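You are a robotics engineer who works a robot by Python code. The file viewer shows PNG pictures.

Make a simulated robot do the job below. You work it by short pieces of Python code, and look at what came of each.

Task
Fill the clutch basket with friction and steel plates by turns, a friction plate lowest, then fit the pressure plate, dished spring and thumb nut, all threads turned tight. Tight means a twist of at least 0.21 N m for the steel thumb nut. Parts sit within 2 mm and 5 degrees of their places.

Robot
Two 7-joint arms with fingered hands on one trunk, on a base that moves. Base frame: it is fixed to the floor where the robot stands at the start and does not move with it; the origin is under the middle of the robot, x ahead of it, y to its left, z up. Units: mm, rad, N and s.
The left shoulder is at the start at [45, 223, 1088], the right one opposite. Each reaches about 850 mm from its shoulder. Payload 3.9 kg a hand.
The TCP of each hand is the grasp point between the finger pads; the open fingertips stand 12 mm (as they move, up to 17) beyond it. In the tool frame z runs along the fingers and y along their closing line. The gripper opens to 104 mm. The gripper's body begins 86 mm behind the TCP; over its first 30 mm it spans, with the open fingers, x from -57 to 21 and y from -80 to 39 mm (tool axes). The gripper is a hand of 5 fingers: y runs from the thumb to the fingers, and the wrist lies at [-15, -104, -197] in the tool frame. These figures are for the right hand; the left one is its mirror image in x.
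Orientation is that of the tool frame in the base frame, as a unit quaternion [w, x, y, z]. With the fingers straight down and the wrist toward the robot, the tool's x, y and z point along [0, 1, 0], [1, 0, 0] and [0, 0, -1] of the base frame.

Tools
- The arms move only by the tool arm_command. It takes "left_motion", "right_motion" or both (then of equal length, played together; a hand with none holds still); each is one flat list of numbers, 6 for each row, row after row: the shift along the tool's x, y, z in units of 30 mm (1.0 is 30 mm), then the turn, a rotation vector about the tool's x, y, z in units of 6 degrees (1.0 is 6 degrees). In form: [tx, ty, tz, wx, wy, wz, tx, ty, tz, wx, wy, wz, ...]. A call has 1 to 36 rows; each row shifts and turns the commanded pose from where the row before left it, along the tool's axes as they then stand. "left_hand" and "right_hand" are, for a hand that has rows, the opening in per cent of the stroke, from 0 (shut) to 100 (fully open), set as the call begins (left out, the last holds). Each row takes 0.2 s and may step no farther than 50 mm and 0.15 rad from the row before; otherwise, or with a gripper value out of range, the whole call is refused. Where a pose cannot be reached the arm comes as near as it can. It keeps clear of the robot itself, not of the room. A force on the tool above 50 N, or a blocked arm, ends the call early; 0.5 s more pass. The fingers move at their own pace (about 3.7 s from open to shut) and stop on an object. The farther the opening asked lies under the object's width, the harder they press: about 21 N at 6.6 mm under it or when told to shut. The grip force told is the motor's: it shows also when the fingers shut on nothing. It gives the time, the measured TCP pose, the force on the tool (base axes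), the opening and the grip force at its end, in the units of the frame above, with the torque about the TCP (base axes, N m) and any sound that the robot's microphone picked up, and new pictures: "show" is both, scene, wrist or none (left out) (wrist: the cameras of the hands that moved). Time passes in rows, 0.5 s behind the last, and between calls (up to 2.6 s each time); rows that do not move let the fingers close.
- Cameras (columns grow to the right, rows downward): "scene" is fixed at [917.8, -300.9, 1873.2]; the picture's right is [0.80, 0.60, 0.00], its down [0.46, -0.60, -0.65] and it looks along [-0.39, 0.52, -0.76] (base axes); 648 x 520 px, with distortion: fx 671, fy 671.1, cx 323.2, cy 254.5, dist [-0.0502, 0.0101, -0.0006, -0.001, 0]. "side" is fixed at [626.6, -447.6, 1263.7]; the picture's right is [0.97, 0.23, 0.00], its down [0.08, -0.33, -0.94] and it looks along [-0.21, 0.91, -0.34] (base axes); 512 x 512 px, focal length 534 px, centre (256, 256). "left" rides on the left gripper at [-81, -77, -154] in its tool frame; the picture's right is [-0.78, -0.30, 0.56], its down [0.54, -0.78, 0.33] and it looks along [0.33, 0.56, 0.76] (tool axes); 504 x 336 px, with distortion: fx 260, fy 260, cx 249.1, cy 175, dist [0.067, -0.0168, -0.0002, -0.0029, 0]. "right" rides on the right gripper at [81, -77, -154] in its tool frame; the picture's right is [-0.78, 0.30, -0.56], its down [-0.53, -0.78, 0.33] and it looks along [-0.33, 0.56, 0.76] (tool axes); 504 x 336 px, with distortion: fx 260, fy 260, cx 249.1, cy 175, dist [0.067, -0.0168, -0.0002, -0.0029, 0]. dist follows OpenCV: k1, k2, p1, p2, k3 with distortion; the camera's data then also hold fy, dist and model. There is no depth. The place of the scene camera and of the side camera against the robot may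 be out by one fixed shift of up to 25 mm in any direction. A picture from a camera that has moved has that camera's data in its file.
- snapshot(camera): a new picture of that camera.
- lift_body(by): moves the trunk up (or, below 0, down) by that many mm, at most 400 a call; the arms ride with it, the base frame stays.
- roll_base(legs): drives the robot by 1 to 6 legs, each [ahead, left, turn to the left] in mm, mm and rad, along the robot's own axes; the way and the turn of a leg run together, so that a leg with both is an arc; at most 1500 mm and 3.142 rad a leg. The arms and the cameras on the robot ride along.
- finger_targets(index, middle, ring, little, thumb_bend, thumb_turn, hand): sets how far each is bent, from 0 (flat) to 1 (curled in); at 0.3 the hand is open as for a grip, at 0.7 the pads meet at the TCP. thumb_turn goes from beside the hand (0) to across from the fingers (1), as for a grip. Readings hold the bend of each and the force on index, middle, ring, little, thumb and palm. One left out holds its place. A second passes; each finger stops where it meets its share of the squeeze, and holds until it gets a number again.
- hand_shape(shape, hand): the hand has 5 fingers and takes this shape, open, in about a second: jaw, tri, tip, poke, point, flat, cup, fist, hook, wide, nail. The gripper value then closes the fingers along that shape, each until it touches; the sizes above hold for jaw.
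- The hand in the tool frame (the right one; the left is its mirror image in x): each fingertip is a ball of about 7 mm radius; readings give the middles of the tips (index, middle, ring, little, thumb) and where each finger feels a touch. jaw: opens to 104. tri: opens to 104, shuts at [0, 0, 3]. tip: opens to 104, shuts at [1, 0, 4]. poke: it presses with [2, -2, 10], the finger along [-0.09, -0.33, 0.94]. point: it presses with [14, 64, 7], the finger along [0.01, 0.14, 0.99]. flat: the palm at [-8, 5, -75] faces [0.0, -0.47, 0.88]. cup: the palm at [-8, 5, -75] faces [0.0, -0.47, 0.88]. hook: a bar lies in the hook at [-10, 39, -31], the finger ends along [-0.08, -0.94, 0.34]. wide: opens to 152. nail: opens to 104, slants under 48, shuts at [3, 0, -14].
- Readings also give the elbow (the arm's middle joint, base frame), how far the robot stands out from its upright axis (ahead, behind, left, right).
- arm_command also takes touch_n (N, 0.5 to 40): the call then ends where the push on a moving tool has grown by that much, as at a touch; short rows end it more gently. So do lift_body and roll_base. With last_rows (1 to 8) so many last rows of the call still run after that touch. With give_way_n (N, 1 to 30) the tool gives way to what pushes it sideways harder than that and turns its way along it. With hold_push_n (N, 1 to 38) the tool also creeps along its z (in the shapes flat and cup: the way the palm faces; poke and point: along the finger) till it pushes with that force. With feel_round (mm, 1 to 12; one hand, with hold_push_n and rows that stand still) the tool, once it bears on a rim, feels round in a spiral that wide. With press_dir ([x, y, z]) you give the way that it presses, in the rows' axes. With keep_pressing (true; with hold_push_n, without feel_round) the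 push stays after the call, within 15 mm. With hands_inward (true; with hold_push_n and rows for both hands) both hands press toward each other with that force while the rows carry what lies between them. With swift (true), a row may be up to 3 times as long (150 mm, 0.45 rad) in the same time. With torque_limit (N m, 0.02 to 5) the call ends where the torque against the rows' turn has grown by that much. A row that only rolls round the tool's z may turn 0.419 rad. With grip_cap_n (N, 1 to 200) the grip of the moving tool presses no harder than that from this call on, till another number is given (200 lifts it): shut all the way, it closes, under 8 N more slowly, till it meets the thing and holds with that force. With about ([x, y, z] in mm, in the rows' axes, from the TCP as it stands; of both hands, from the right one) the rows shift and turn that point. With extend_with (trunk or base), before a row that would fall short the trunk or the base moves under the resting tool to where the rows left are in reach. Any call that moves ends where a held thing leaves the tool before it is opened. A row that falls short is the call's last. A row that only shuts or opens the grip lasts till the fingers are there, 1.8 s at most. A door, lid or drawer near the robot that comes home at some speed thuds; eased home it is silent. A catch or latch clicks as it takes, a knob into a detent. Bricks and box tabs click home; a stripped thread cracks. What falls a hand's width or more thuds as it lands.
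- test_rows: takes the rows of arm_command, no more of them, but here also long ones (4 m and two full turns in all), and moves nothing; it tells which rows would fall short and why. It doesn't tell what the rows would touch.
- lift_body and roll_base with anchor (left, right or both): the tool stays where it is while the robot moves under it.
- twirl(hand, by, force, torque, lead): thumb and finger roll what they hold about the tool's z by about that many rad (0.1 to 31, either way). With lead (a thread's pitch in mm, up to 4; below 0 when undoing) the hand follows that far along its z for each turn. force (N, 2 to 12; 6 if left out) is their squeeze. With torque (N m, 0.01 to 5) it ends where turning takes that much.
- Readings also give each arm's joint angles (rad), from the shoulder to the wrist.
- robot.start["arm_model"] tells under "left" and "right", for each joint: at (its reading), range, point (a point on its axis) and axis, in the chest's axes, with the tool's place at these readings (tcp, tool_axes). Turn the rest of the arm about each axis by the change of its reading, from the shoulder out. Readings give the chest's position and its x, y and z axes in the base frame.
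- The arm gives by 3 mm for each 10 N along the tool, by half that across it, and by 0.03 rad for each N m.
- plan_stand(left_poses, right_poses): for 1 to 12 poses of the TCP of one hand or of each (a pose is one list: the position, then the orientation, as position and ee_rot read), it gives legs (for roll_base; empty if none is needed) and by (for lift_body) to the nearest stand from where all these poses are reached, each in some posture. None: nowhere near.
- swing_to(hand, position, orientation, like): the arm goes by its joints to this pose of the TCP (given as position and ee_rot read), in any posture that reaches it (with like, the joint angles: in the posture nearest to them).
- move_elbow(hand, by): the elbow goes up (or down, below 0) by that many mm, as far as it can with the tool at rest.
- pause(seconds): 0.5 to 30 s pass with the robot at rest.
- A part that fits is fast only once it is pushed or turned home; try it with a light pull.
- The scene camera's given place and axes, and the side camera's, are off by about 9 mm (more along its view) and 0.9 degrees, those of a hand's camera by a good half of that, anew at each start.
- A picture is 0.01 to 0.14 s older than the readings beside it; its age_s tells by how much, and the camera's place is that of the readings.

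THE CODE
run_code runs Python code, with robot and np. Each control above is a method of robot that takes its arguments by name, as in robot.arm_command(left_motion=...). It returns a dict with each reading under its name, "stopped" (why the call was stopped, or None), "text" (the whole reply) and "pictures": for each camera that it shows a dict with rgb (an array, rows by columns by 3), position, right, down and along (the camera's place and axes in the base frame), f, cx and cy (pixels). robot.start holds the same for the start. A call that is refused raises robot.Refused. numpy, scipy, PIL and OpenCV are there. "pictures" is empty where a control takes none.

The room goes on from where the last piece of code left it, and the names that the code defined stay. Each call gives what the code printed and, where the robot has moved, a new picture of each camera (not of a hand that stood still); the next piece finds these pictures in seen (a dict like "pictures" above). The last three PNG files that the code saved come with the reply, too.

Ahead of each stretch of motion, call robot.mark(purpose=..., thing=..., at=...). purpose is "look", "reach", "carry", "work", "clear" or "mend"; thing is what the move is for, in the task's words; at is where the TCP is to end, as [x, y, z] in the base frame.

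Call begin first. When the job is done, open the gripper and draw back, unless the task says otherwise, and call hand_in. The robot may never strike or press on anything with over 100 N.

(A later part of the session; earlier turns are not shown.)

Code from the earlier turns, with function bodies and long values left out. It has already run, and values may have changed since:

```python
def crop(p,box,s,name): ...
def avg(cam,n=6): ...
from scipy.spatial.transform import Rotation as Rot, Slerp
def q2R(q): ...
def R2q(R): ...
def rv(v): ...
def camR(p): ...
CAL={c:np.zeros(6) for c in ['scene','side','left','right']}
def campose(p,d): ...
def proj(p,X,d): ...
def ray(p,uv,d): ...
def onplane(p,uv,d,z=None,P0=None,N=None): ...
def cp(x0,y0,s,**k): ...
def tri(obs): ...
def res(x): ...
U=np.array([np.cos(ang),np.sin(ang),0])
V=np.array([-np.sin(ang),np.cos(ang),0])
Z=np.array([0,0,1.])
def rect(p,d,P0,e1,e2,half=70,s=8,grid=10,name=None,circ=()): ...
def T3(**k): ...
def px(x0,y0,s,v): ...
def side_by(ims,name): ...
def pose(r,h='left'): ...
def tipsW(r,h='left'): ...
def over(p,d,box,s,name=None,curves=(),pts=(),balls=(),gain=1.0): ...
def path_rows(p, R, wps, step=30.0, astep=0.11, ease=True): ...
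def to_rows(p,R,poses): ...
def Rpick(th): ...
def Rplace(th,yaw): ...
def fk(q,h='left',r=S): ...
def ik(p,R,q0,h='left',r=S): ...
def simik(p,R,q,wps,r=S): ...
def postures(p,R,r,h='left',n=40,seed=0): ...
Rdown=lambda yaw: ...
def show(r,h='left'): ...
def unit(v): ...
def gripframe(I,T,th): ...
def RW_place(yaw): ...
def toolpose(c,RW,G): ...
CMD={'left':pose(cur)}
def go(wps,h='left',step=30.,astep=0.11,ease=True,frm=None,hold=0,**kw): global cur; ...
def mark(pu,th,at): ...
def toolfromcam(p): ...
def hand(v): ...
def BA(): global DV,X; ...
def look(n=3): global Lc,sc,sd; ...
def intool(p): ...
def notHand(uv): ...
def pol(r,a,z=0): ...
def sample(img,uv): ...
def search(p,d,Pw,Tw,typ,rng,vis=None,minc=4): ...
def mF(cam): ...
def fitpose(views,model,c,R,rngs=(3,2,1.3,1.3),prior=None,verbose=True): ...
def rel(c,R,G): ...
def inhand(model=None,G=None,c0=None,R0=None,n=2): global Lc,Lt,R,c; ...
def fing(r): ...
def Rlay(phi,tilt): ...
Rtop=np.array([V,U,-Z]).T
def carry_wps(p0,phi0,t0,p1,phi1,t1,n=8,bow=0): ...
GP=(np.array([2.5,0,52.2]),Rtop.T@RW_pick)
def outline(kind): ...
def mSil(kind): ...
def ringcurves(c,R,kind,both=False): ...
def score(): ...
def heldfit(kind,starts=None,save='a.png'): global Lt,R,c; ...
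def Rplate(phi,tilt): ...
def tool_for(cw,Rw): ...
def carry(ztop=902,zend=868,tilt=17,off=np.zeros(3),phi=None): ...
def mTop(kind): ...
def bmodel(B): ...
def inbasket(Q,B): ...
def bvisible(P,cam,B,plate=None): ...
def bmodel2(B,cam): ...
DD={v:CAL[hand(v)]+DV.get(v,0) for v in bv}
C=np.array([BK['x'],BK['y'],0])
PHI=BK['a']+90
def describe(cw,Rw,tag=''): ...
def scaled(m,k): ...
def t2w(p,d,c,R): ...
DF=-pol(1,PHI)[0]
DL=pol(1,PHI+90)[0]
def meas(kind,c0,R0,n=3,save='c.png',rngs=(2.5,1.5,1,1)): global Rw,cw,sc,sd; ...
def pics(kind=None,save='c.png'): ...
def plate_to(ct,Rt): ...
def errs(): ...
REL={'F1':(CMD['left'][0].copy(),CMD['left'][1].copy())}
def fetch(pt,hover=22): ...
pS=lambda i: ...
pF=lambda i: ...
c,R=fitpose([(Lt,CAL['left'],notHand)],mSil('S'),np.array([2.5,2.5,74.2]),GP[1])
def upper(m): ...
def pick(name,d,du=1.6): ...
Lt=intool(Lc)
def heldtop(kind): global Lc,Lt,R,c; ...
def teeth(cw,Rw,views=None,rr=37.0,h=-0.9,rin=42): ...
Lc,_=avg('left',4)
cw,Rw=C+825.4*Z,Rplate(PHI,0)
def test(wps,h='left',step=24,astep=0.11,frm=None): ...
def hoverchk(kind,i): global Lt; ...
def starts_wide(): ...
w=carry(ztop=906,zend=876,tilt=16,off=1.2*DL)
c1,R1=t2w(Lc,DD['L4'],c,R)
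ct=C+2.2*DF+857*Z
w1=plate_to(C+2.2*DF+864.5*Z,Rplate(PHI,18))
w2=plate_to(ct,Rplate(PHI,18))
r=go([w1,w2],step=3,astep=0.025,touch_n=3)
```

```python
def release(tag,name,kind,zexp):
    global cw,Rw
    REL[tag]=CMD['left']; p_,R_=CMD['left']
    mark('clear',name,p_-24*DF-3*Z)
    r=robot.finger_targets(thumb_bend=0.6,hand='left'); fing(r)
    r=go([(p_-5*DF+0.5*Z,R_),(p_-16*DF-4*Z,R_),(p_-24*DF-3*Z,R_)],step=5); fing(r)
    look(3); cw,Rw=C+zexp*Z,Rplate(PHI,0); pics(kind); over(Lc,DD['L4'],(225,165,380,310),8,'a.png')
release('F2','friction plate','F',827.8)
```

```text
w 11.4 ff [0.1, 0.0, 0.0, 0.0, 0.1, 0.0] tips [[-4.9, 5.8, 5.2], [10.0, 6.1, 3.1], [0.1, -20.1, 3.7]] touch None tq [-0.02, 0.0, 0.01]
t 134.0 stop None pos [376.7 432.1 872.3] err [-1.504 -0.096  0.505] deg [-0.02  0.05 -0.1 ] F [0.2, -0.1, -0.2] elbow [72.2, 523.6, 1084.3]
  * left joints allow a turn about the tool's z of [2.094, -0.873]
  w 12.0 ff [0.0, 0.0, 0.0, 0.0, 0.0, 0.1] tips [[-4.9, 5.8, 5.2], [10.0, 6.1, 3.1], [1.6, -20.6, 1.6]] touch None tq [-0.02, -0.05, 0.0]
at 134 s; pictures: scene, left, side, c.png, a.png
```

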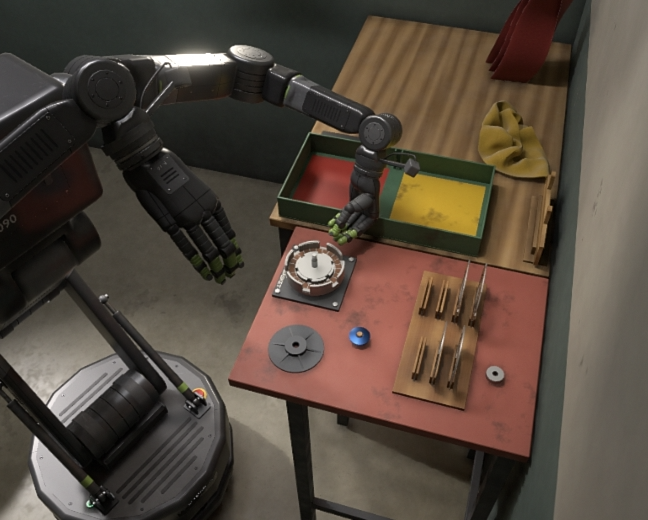

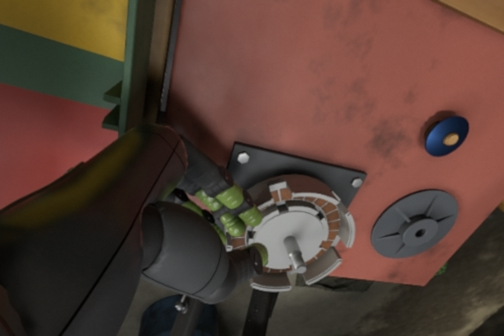

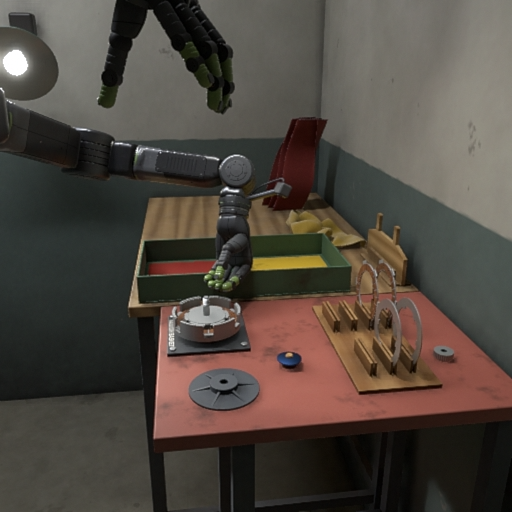

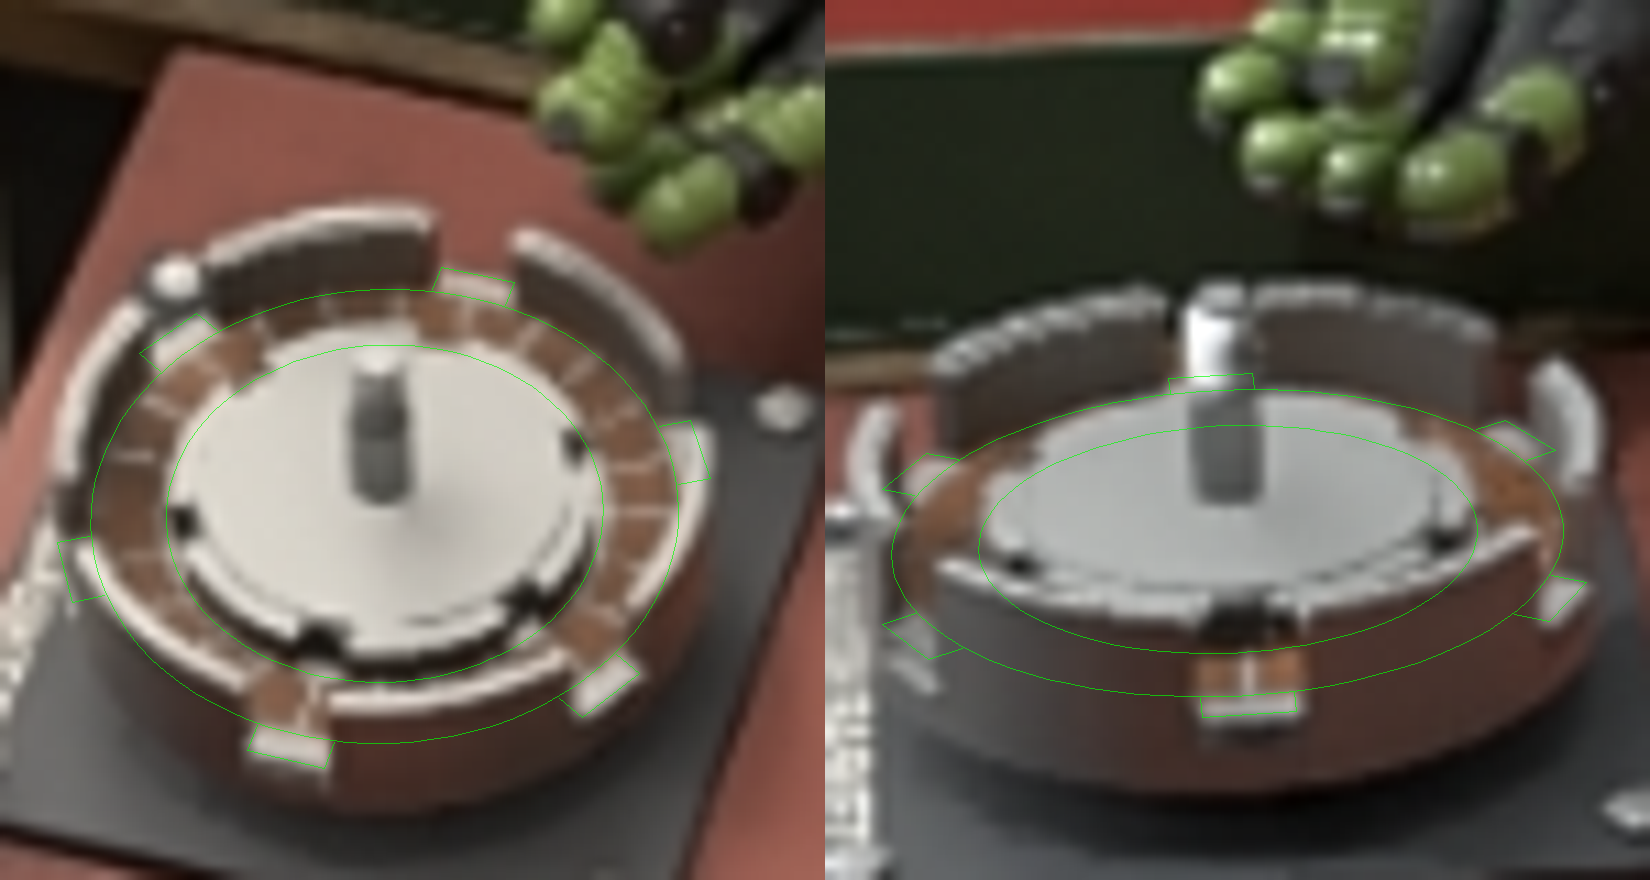

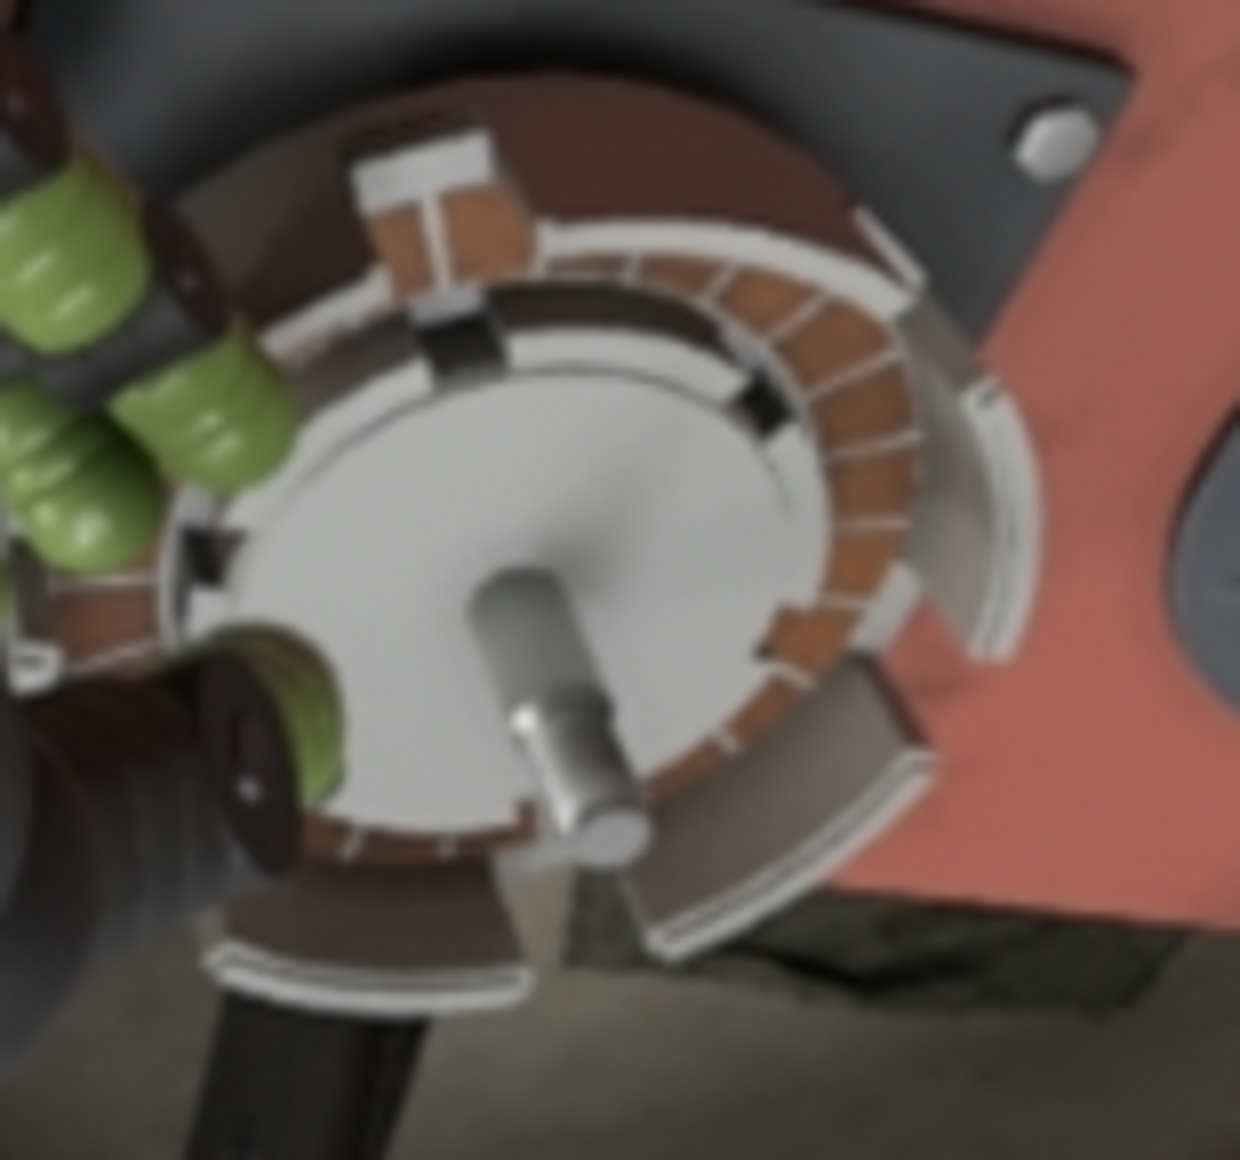

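```python
pt=pS(1)-0.6*U+0.5*V-3*Z
w=fetch(pt); t=test(w+[(pt,Rtop)])
if 'every row' in t['text']:
    mark('reach','steel plate',pt)
    r=go(w,step=24,astep=0.11,left_hand=8.5); fing(r); hoverchk('S',1)
```

```text
every row is in reach
left fingertips at the last pose, as now bent (base frame): [[681.0, 325.0, 905.0], [676.0, 339.0, 907.0], [668.0, 354.0, 910.0], [661.0, 368.0, 922.0], [655.0, 321.0, 908.0]]
t 138.0 stop None pos [673.7 325.3 932.9] err [-0.924 -3.457  1.   ] deg [ 0.25 -0.04 -0.12] F [0.1, -0.8, 0.1] elbow [278.7, 384.3, 1092.1]
  * left joints allow a turn about the tool's z of [1.047, -1.047]
  w 14.1 ff [0.0, 0.0, 0.0, 0.0, 0.0, 0.1] tips [[-6.0, 13.8, 4.4], [11.1, 14.4, 3.3], [0.2, -13.9, 2.6]] touch None tq [0.0, 0.01, 0.0]
pred [ 3.323  4.168 73.443]
  rack 104 [ 5.591  3.168 76.397] top [ 5.905  4.839 29.428] [ 2.033 -0.402  1.11 ]
  rack 103 [ 5.65   3.29  76.698] top [ 6.018  4.97  29.73 ] [ 2.043 -0.469  1.154]
  rack 103 [ 5.614  3.199 76.452] top [ 5.939  4.861 29.482] [ 2.022 -0.417  1.117]
tips UVZ [[759.5  54.3 928.5]
 [760.1  71.4 929.7]
 [759.4  87.4 933. ]
 [761.8 103.  945.5]
 [731.8  60.5 930.3]]
at 138 s; pictures: scene, left, side, c.png
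```

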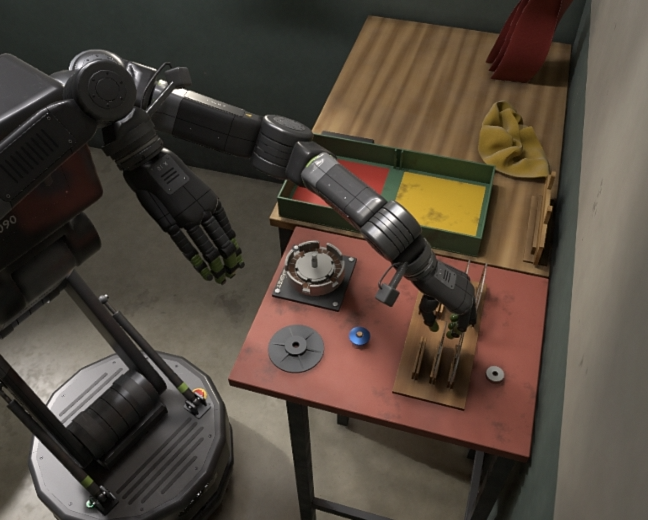

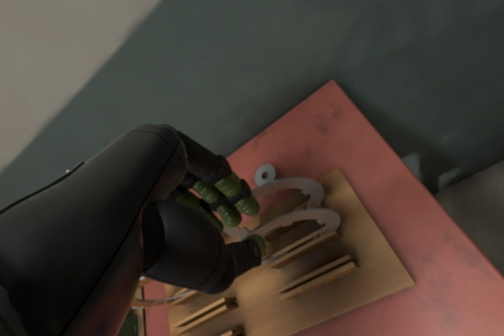

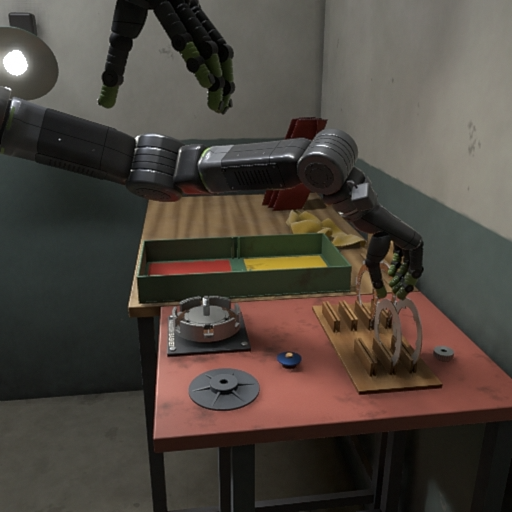

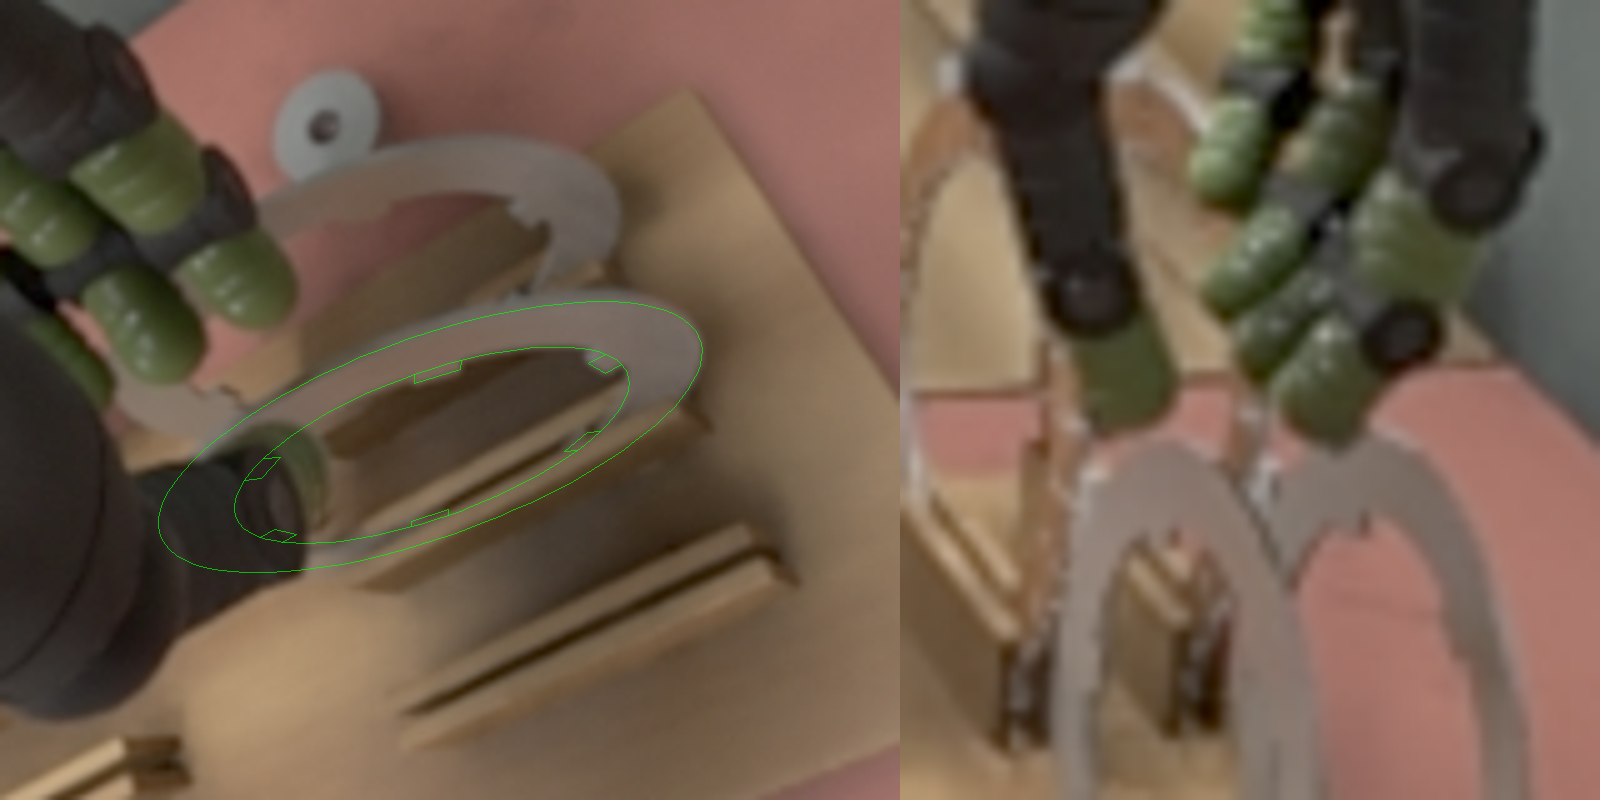

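```python
ok=pick('steel plate',-24*Z+1.5*V); print(ok)
look(3); heldfit('S',starts_wide())
```

```text
t 139.6 stop None pos [673.4 328.1 909.1] err [-0.683 -2.056  1.2  ] deg [ 0.19 -0.13  0.04] F [-1.3, -0.6, 0.5] elbow [278.2, 383.6, 1081.3]
  * left_touch [None, [12.4, 34.1, -3.0], None, None, None]
  * left joints allow a turn about the tool's z of [1.047, -0.873]
  w 13.7 ff [0.0, 1.9, 0.0, 0.1, 0.1, 0.0] tips [[-6.0, 13.8, 4.4], [10.2, 12.1, 2.8], [0.2, -13.9, 2.6]] touch [None, [12.4, 34.1, -3.0], None, None, None] tq [0.04, -0.05, 0.0]
t 141.1 stop None pos [675.7 329.5 908.1] err [ 0.125 -1.233  0.2  ] deg [ 0.25 -0.04 -0.12] F [0.15, 0.12, 0.21] elbow [277.1, 380.8, 1081.0]
  * left_touch [[-3.4, -1.4, 4.1], [9.1, -1.3, 2.9], [26.7, -1.3, 2.0], None, [1.2, -3.1, 3.5]]
  * left joints allow a turn about the tool's z of [1.047, -0.873]
  w 0.0 ff [11.5, 4.6, 5.1, 0.1, 20.0, 0.1] tips [[-2.9, 3.4, 4.3], [10.2, 4.1, 3.2], [-0.5, -6.9, 3.0]] touch [[-3.4, -1.4, 4.1], [9.1, -1.3, 2.9], [26.7, -1.3, 2.0], None, [1.2, -3.1, 3.5]] tq [0.01, -0.04, -0.13]
t 142.6 stop None pos [675.  329.  943.1] err [-0.575 -1.733  2.2  ] deg [ 0.16  0.03 -0.21] F [0.2, 0.1, -0.4] elbow [280.7, 384.2, 1097.4]
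  * left_touch [[-7.0, 0.8, 4.6], [9.8, -0.2, 3.3], [25.7, -1.7, 5.2], None, [-1.3, -0.6, 2.9]]
  * left joints allow a turn about the tool's z of [1.047, -1.047]
  w 0.0 ff [14.0, 3.8, 2.4, 0.0, 19.6, 0.0] tips [[-8.4, 4.8, 3.6], [11.0, 5.3, 4.1], [-1.8, -6.2, 2.8]] touch [[-7.0, 0.8, 4.6], [9.8, -0.2, 3.3], [25.7, -1.7, 5.2], None, [-1.3, -0.6, 2.9]] tq [0.04, 0.0, 0.01]
True
  held 152 [-4.555 -7.316 46.774] [ 7.817 -5.96  -5.706]
  held 152 [-4.56  -7.308 46.799] [ 7.818 -5.977 -5.711]
  held 112 [-4.955 -8.619 45.267] [ 7.772 -5.819 -7.187]
at 143 s; pictures: scene, left, side, a.png
```

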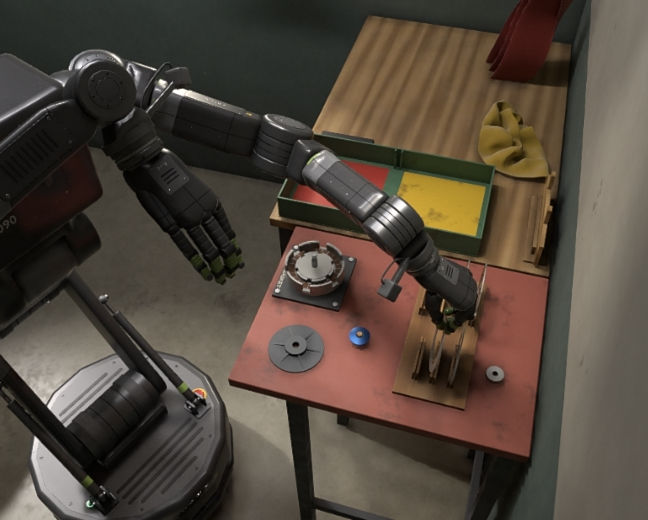

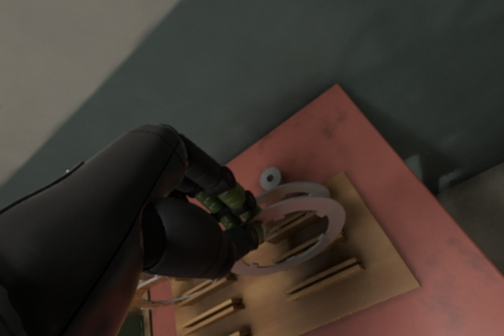

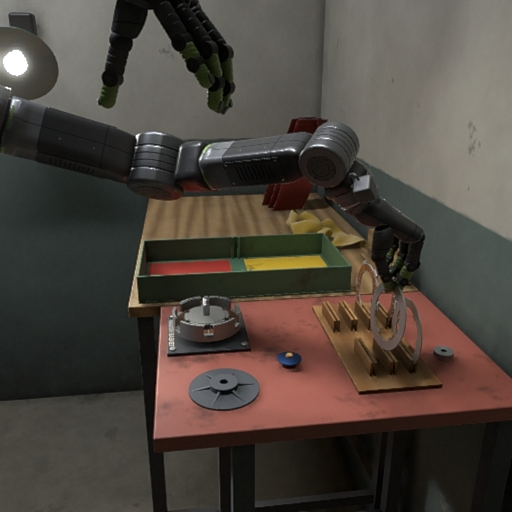

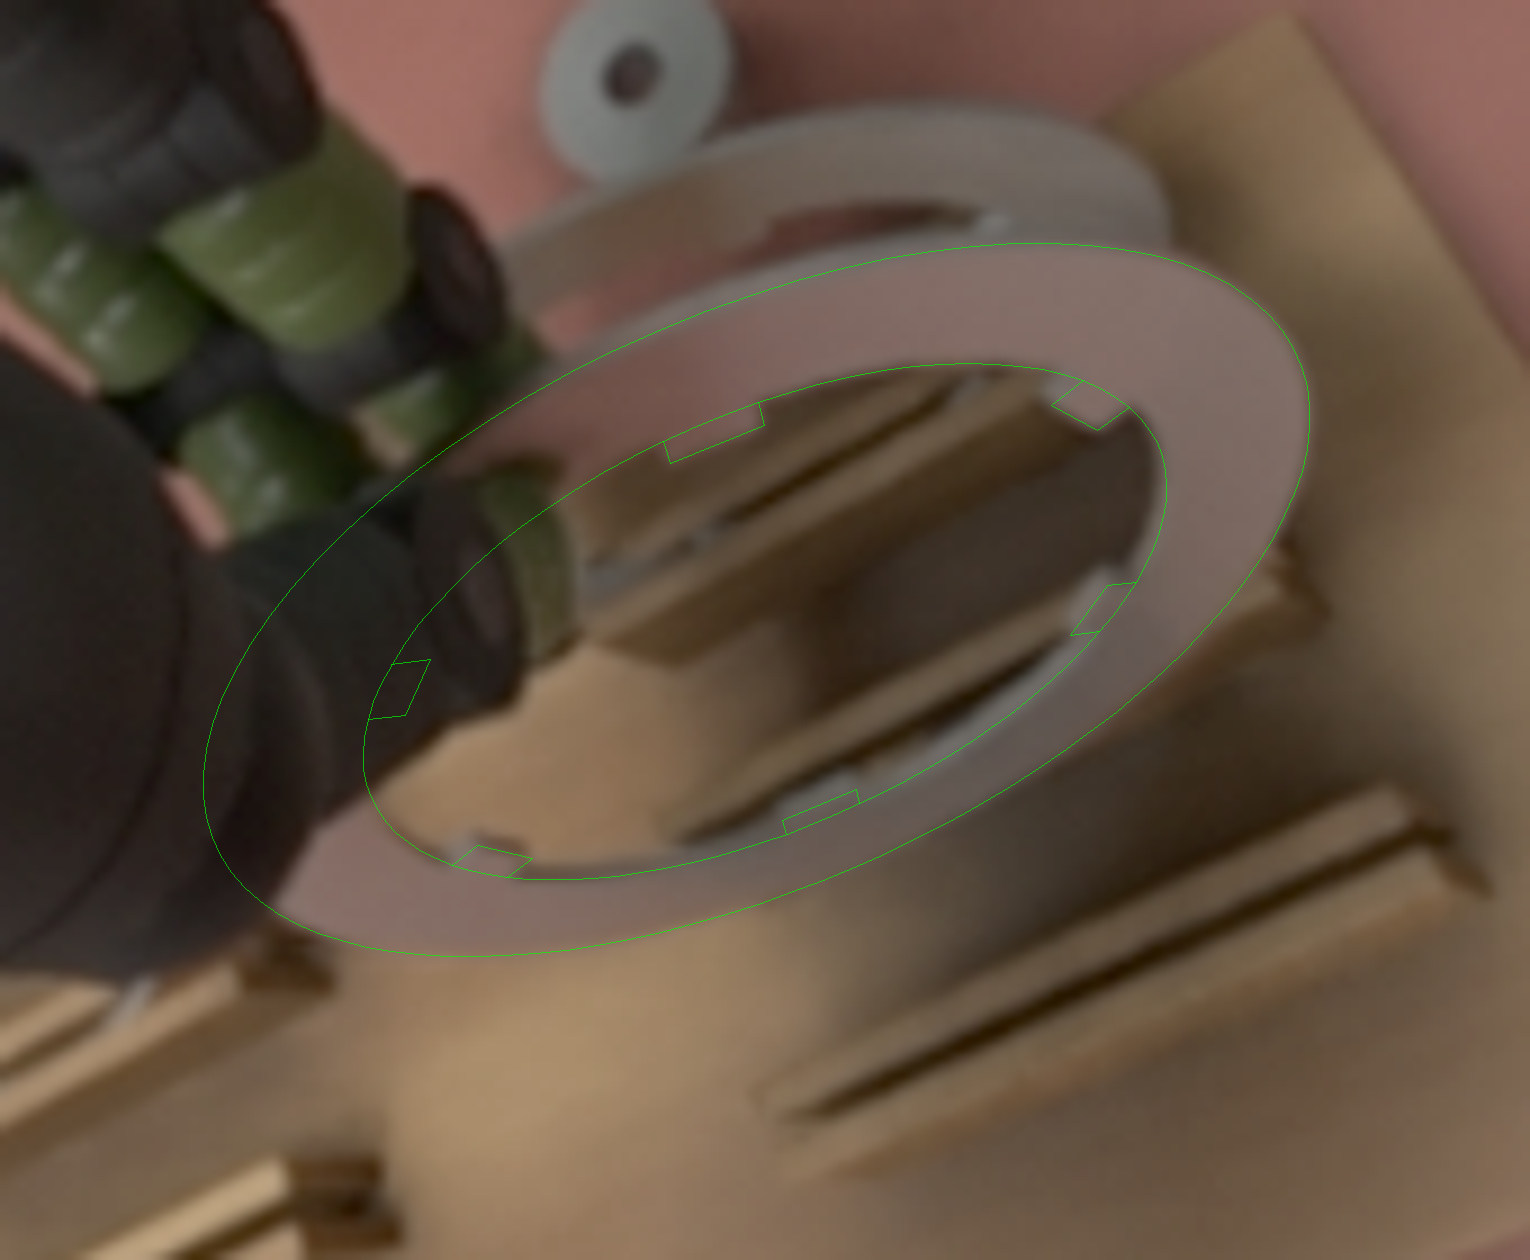

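```python
w=carry(ztop=908,zend=872,tilt=19,off=-0.5*DL+3.5*DF); mark('carry','steel plate',w[-1][0]-18*Z)
r=go(w,step=18,astep=0.09); fing(r)
def locate(kind):
    global c,R,Lt,Lc
    Lc,_=avg('left',3); Lt=intool(Lc); best=[]; g=np.array([0,0.5,3.5])
    for ax in (0,-3.5,-7):
        for ay in (-2,1,4):
          for az,dx in ((0,0),(-3,2.5)):
            Q=rv(np.radians([ax,ay,az])); c_,R_=fitpose([(Lt,CAL['left'],notHand)],mTop(kind),g+Q@(c-g)+[dx,0,0],Q@R,verbose=False); fitpose.c,fitpose.R=c_,R_; best.append((score(),c_,R_))
    best.sort(key=lambda b:-b[0]); c,R=best[0][1:]; print('  held',[b[0] for b in best[:3]],c,np.degrees(Rot.from_matrix(R@GP[1].T).as_rotvec()))
    c1,R1=t2w(Lc,DD['L4'],c,R); describe(c1,R1,'wrist'); meas(kind,c1,R1,rngs=(3.5,2.5,1.5,1,1))
locate('S'); print(teeth(cw,Rw))
```

```text
t 147.5 stop None pos [373.1 405.  885.4] err [ 0.321 -0.505 -1.086] deg [ 0.24 -0.16  0.  ] F [-0.5, -0.1, -0.4] elbow [82.4, 526.9, 1101.2]
  * left_touch [[-7.3, 0.5, 3.8], [10.6, 0.2, 2.5], [25.1, -0.8, 4.7], None, [0.0, -1.6, 3.3]]
  * left joints allow a turn about the tool's z of [2.269, -1.047]
  w 0.0 ff [13.9, 5.2, 3.2, 0.0, 20.2, 0.0] tips [[-6.3, 4.0, 4.4], [11.0, 5.3, 4.1], [0.3, -6.0, 2.9]] touch [[-7.3, 0.5, 3.8], [10.6, 0.2, 2.5], [25.1, -0.8, 4.7], None, [0.0, -1.6, 3.3]] tq [0.09, 0.01, -0.01]
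  held [np.int64(144), np.int64(84), np.int64(71)] [-5.445 -6.898 47.409] [ 7.839 -9.407 -1.075]
wrist far 4.40 lat -0.87 z 869.75 tilt 18.82 roll 5.42 yaw 2.08
  fixed 400 far 4.00 lat -1.42 z 868.18 tilt 19.11 roll 4.95 yaw 2.35
  teeth [[1.5, -0.0, 0.4, -0.5, -0.3, 0.6], [0.7, -1.3, -0.0, 0.7, -1.2, 0.0]] w 13.1
-0.14565790018836416
at 147 s; pictures: scene, left, side, c.png
```

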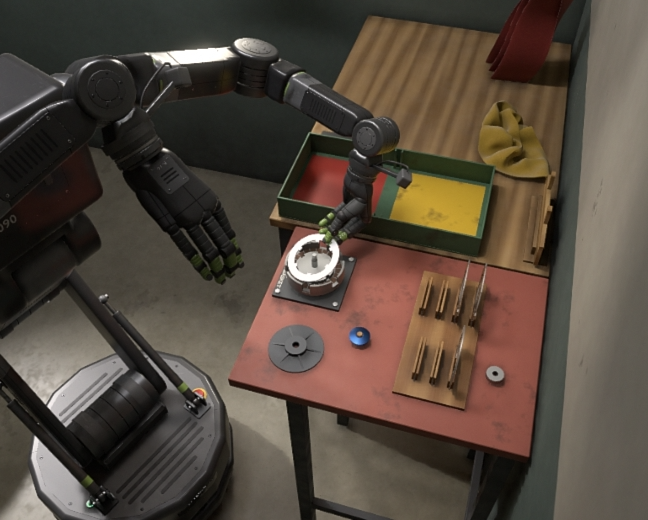

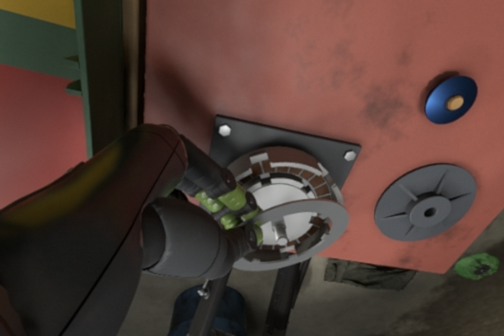

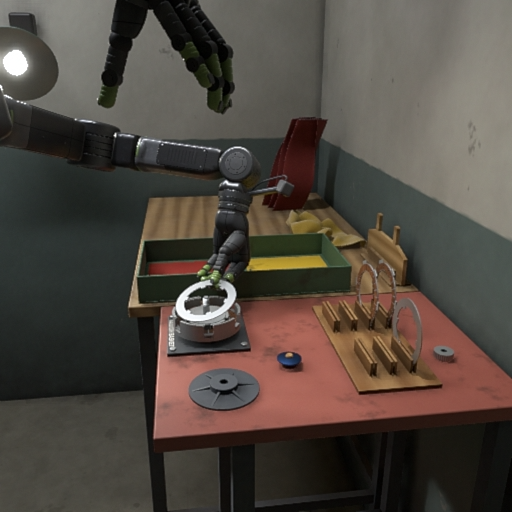

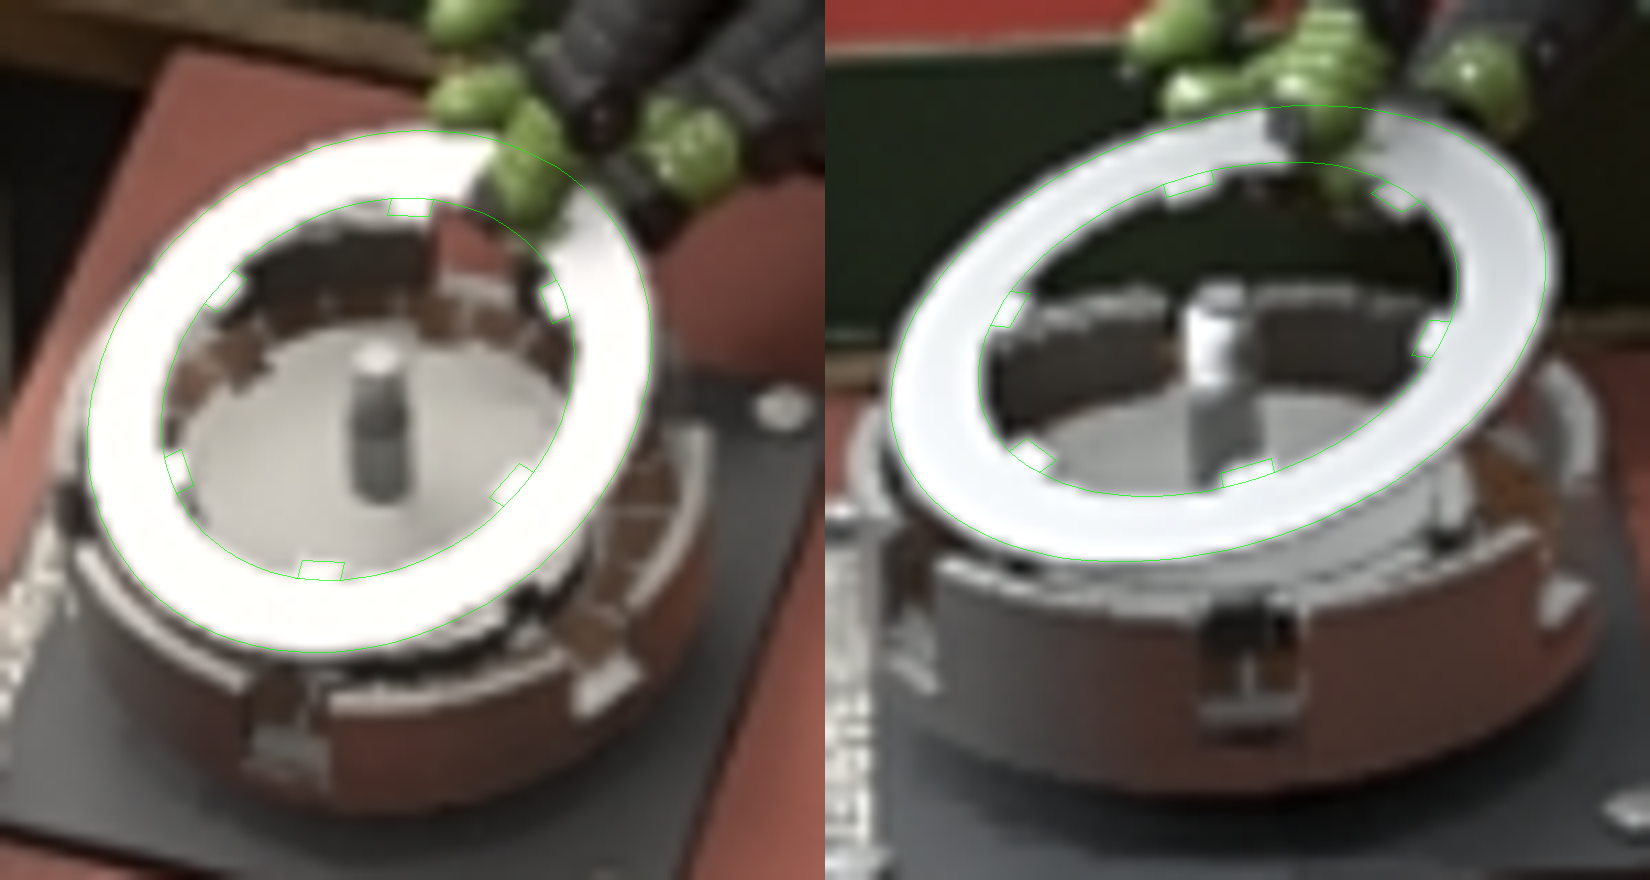

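```python
ct=C+3.3*DF+857*Z; w1=plate_to(C+3.3*DF+863*Z,Rplate(PHI,22)); w2=plate_to(ct,Rplate(PHI,23.5))
r=go([w1,w2],step=4,astep=0.03,touch_n=3); fing(r)
meas('S',ct,Rplate(PHI,23.5)); dy=teeth(cw,Rw); print(dy)
```

```text
t 149.3 stop None pos [374.5 405.3 879.3] err [0.361 0.906 0.631] deg [ 0.42 -0.07 -0.21] F [-0.3, -0.5, -0.7] elbow [103.1, 518.7, 1093.5]
  * left_touch [[-7.0, 0.3, 3.2], [12.0, -0.1, 3.0], [25.1, 0.0, 4.9], None, [-0.5, -2.5, 3.8]]
  * left joints allow a turn about the tool's z of [2.443, -1.047]
  w 0.0 ff [14.0, 5.5, 3.0, 0.0, 19.8, 0.1] tips [[-6.3, 4.0, 4.4], [12.2, 4.9, 4.5], [0.3, -6.0, 2.9]] touch [[-7.0, 0.3, 3.2], [12.0, -0.1, 3.0], [25.1, 0.0, 4.9], None, [-0.5, -2.5, 3.8]] tq [-0.02, 0.02, -0.03]
  fixed 396 far 2.77 lat -1.04 z 858.05 tilt 24.02 roll 0.54 yaw 0.57
  teeth [[0.9, 0.2, 0.4, -0.6, 0.2, 1.3], [-0.0, -0.3, -0.0, 0.6, -1.0, -0.3]] w 13.6
-0.08299439432048986
at 149 s; pictures: scene, left, side, c.png
```

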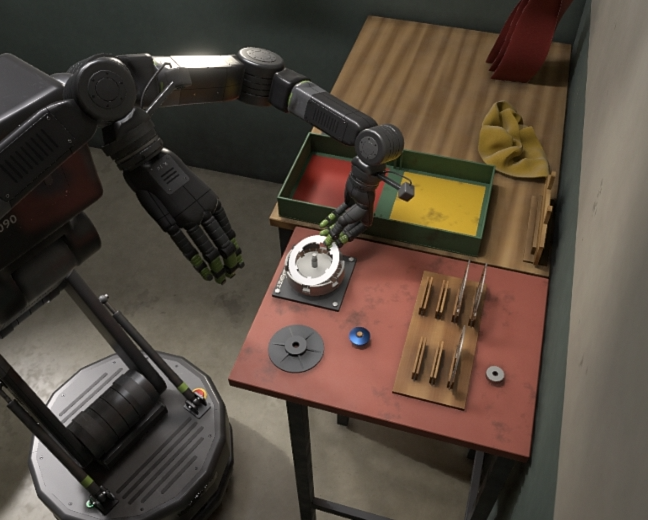

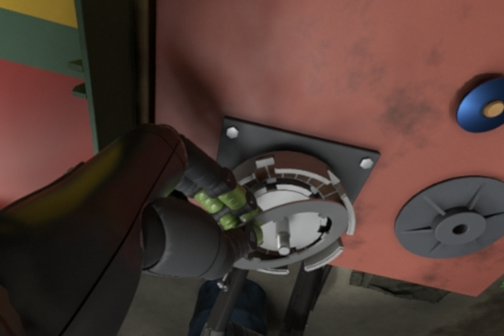

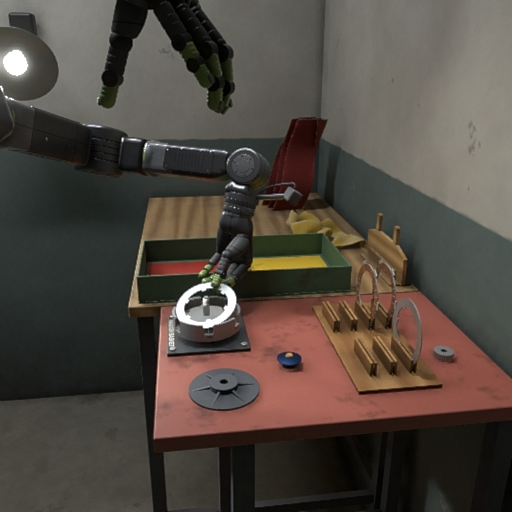

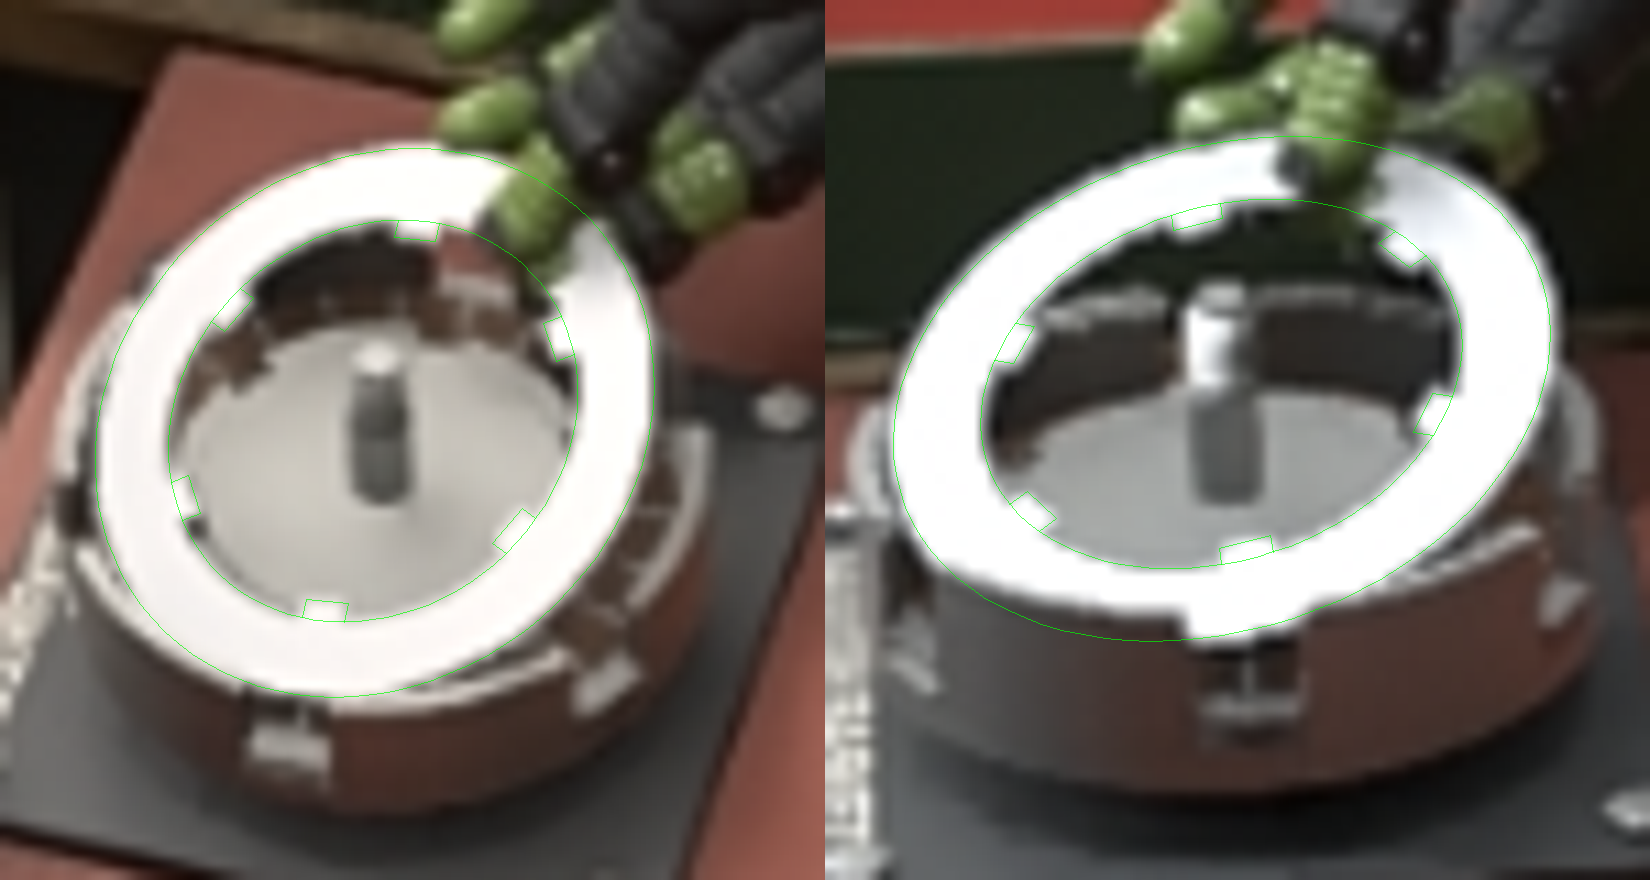

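```python
ct=C+3.2*DF+852.3*Z; w1=plate_to(C+3.2*DF+854.5*Z,Rplate(PHI,23.6)); w2=plate_to(ct,Rplate(PHI,23.5))
r=go([w1,w2],step=2,astep=0.03,touch_n=3); fing(r)
meas('S',ct,Rplate(PHI,23.5)); dy=teeth(cw,Rw); print(dy)
Lc,_=avg('left',4); over(Lc,DD['L4'],(240,175,365,285),10,'a.png');
```

```text
t 151.1 stop None pos [375.1 405.1 872.7] err [1.451 0.896 0.205] deg [ 0.06  0.02 -0.25] F [0.4, -0.2, -0.5] elbow [105.1, 515.7, 1089.8]
  * left_touch [[-6.1, -0.3, 3.3], [8.2, -0.2, 3.2], [24.2, 0.1, 5.3], None, [0.5, -1.6, 3.0]]
  * left joints allow a turn about the tool's z of [2.269, -1.047]
  w 0.0 ff [13.1, 6.1, 2.6, 0.0, 19.5, 0.0] tips [[-6.5, 3.5, 4.0], [8.3, 5.9, 3.9], [-0.1, -6.5, 3.3]] touch [[-6.1, -0.3, 3.3], [8.2, -0.2, 3.2], [24.2, 0.1, 5.3], None, [0.5, -1.6, 3.0]] tq [0.07, 0.01, 0.01]
  fixed 361 far 3.08 lat 0.19 z 851.55 tilt 24.24 roll -0.31 yaw -0.53
  teeth [[1.0, -0.0, 0.7, -0.6, 0.2, 0.2], [-0.3, nan, -0.4, -0.0, -0.6, -0.5]] w 13.4
-0.18921564828056422
at 151 s; pictures: scene, left, side, c.png, a.png
```

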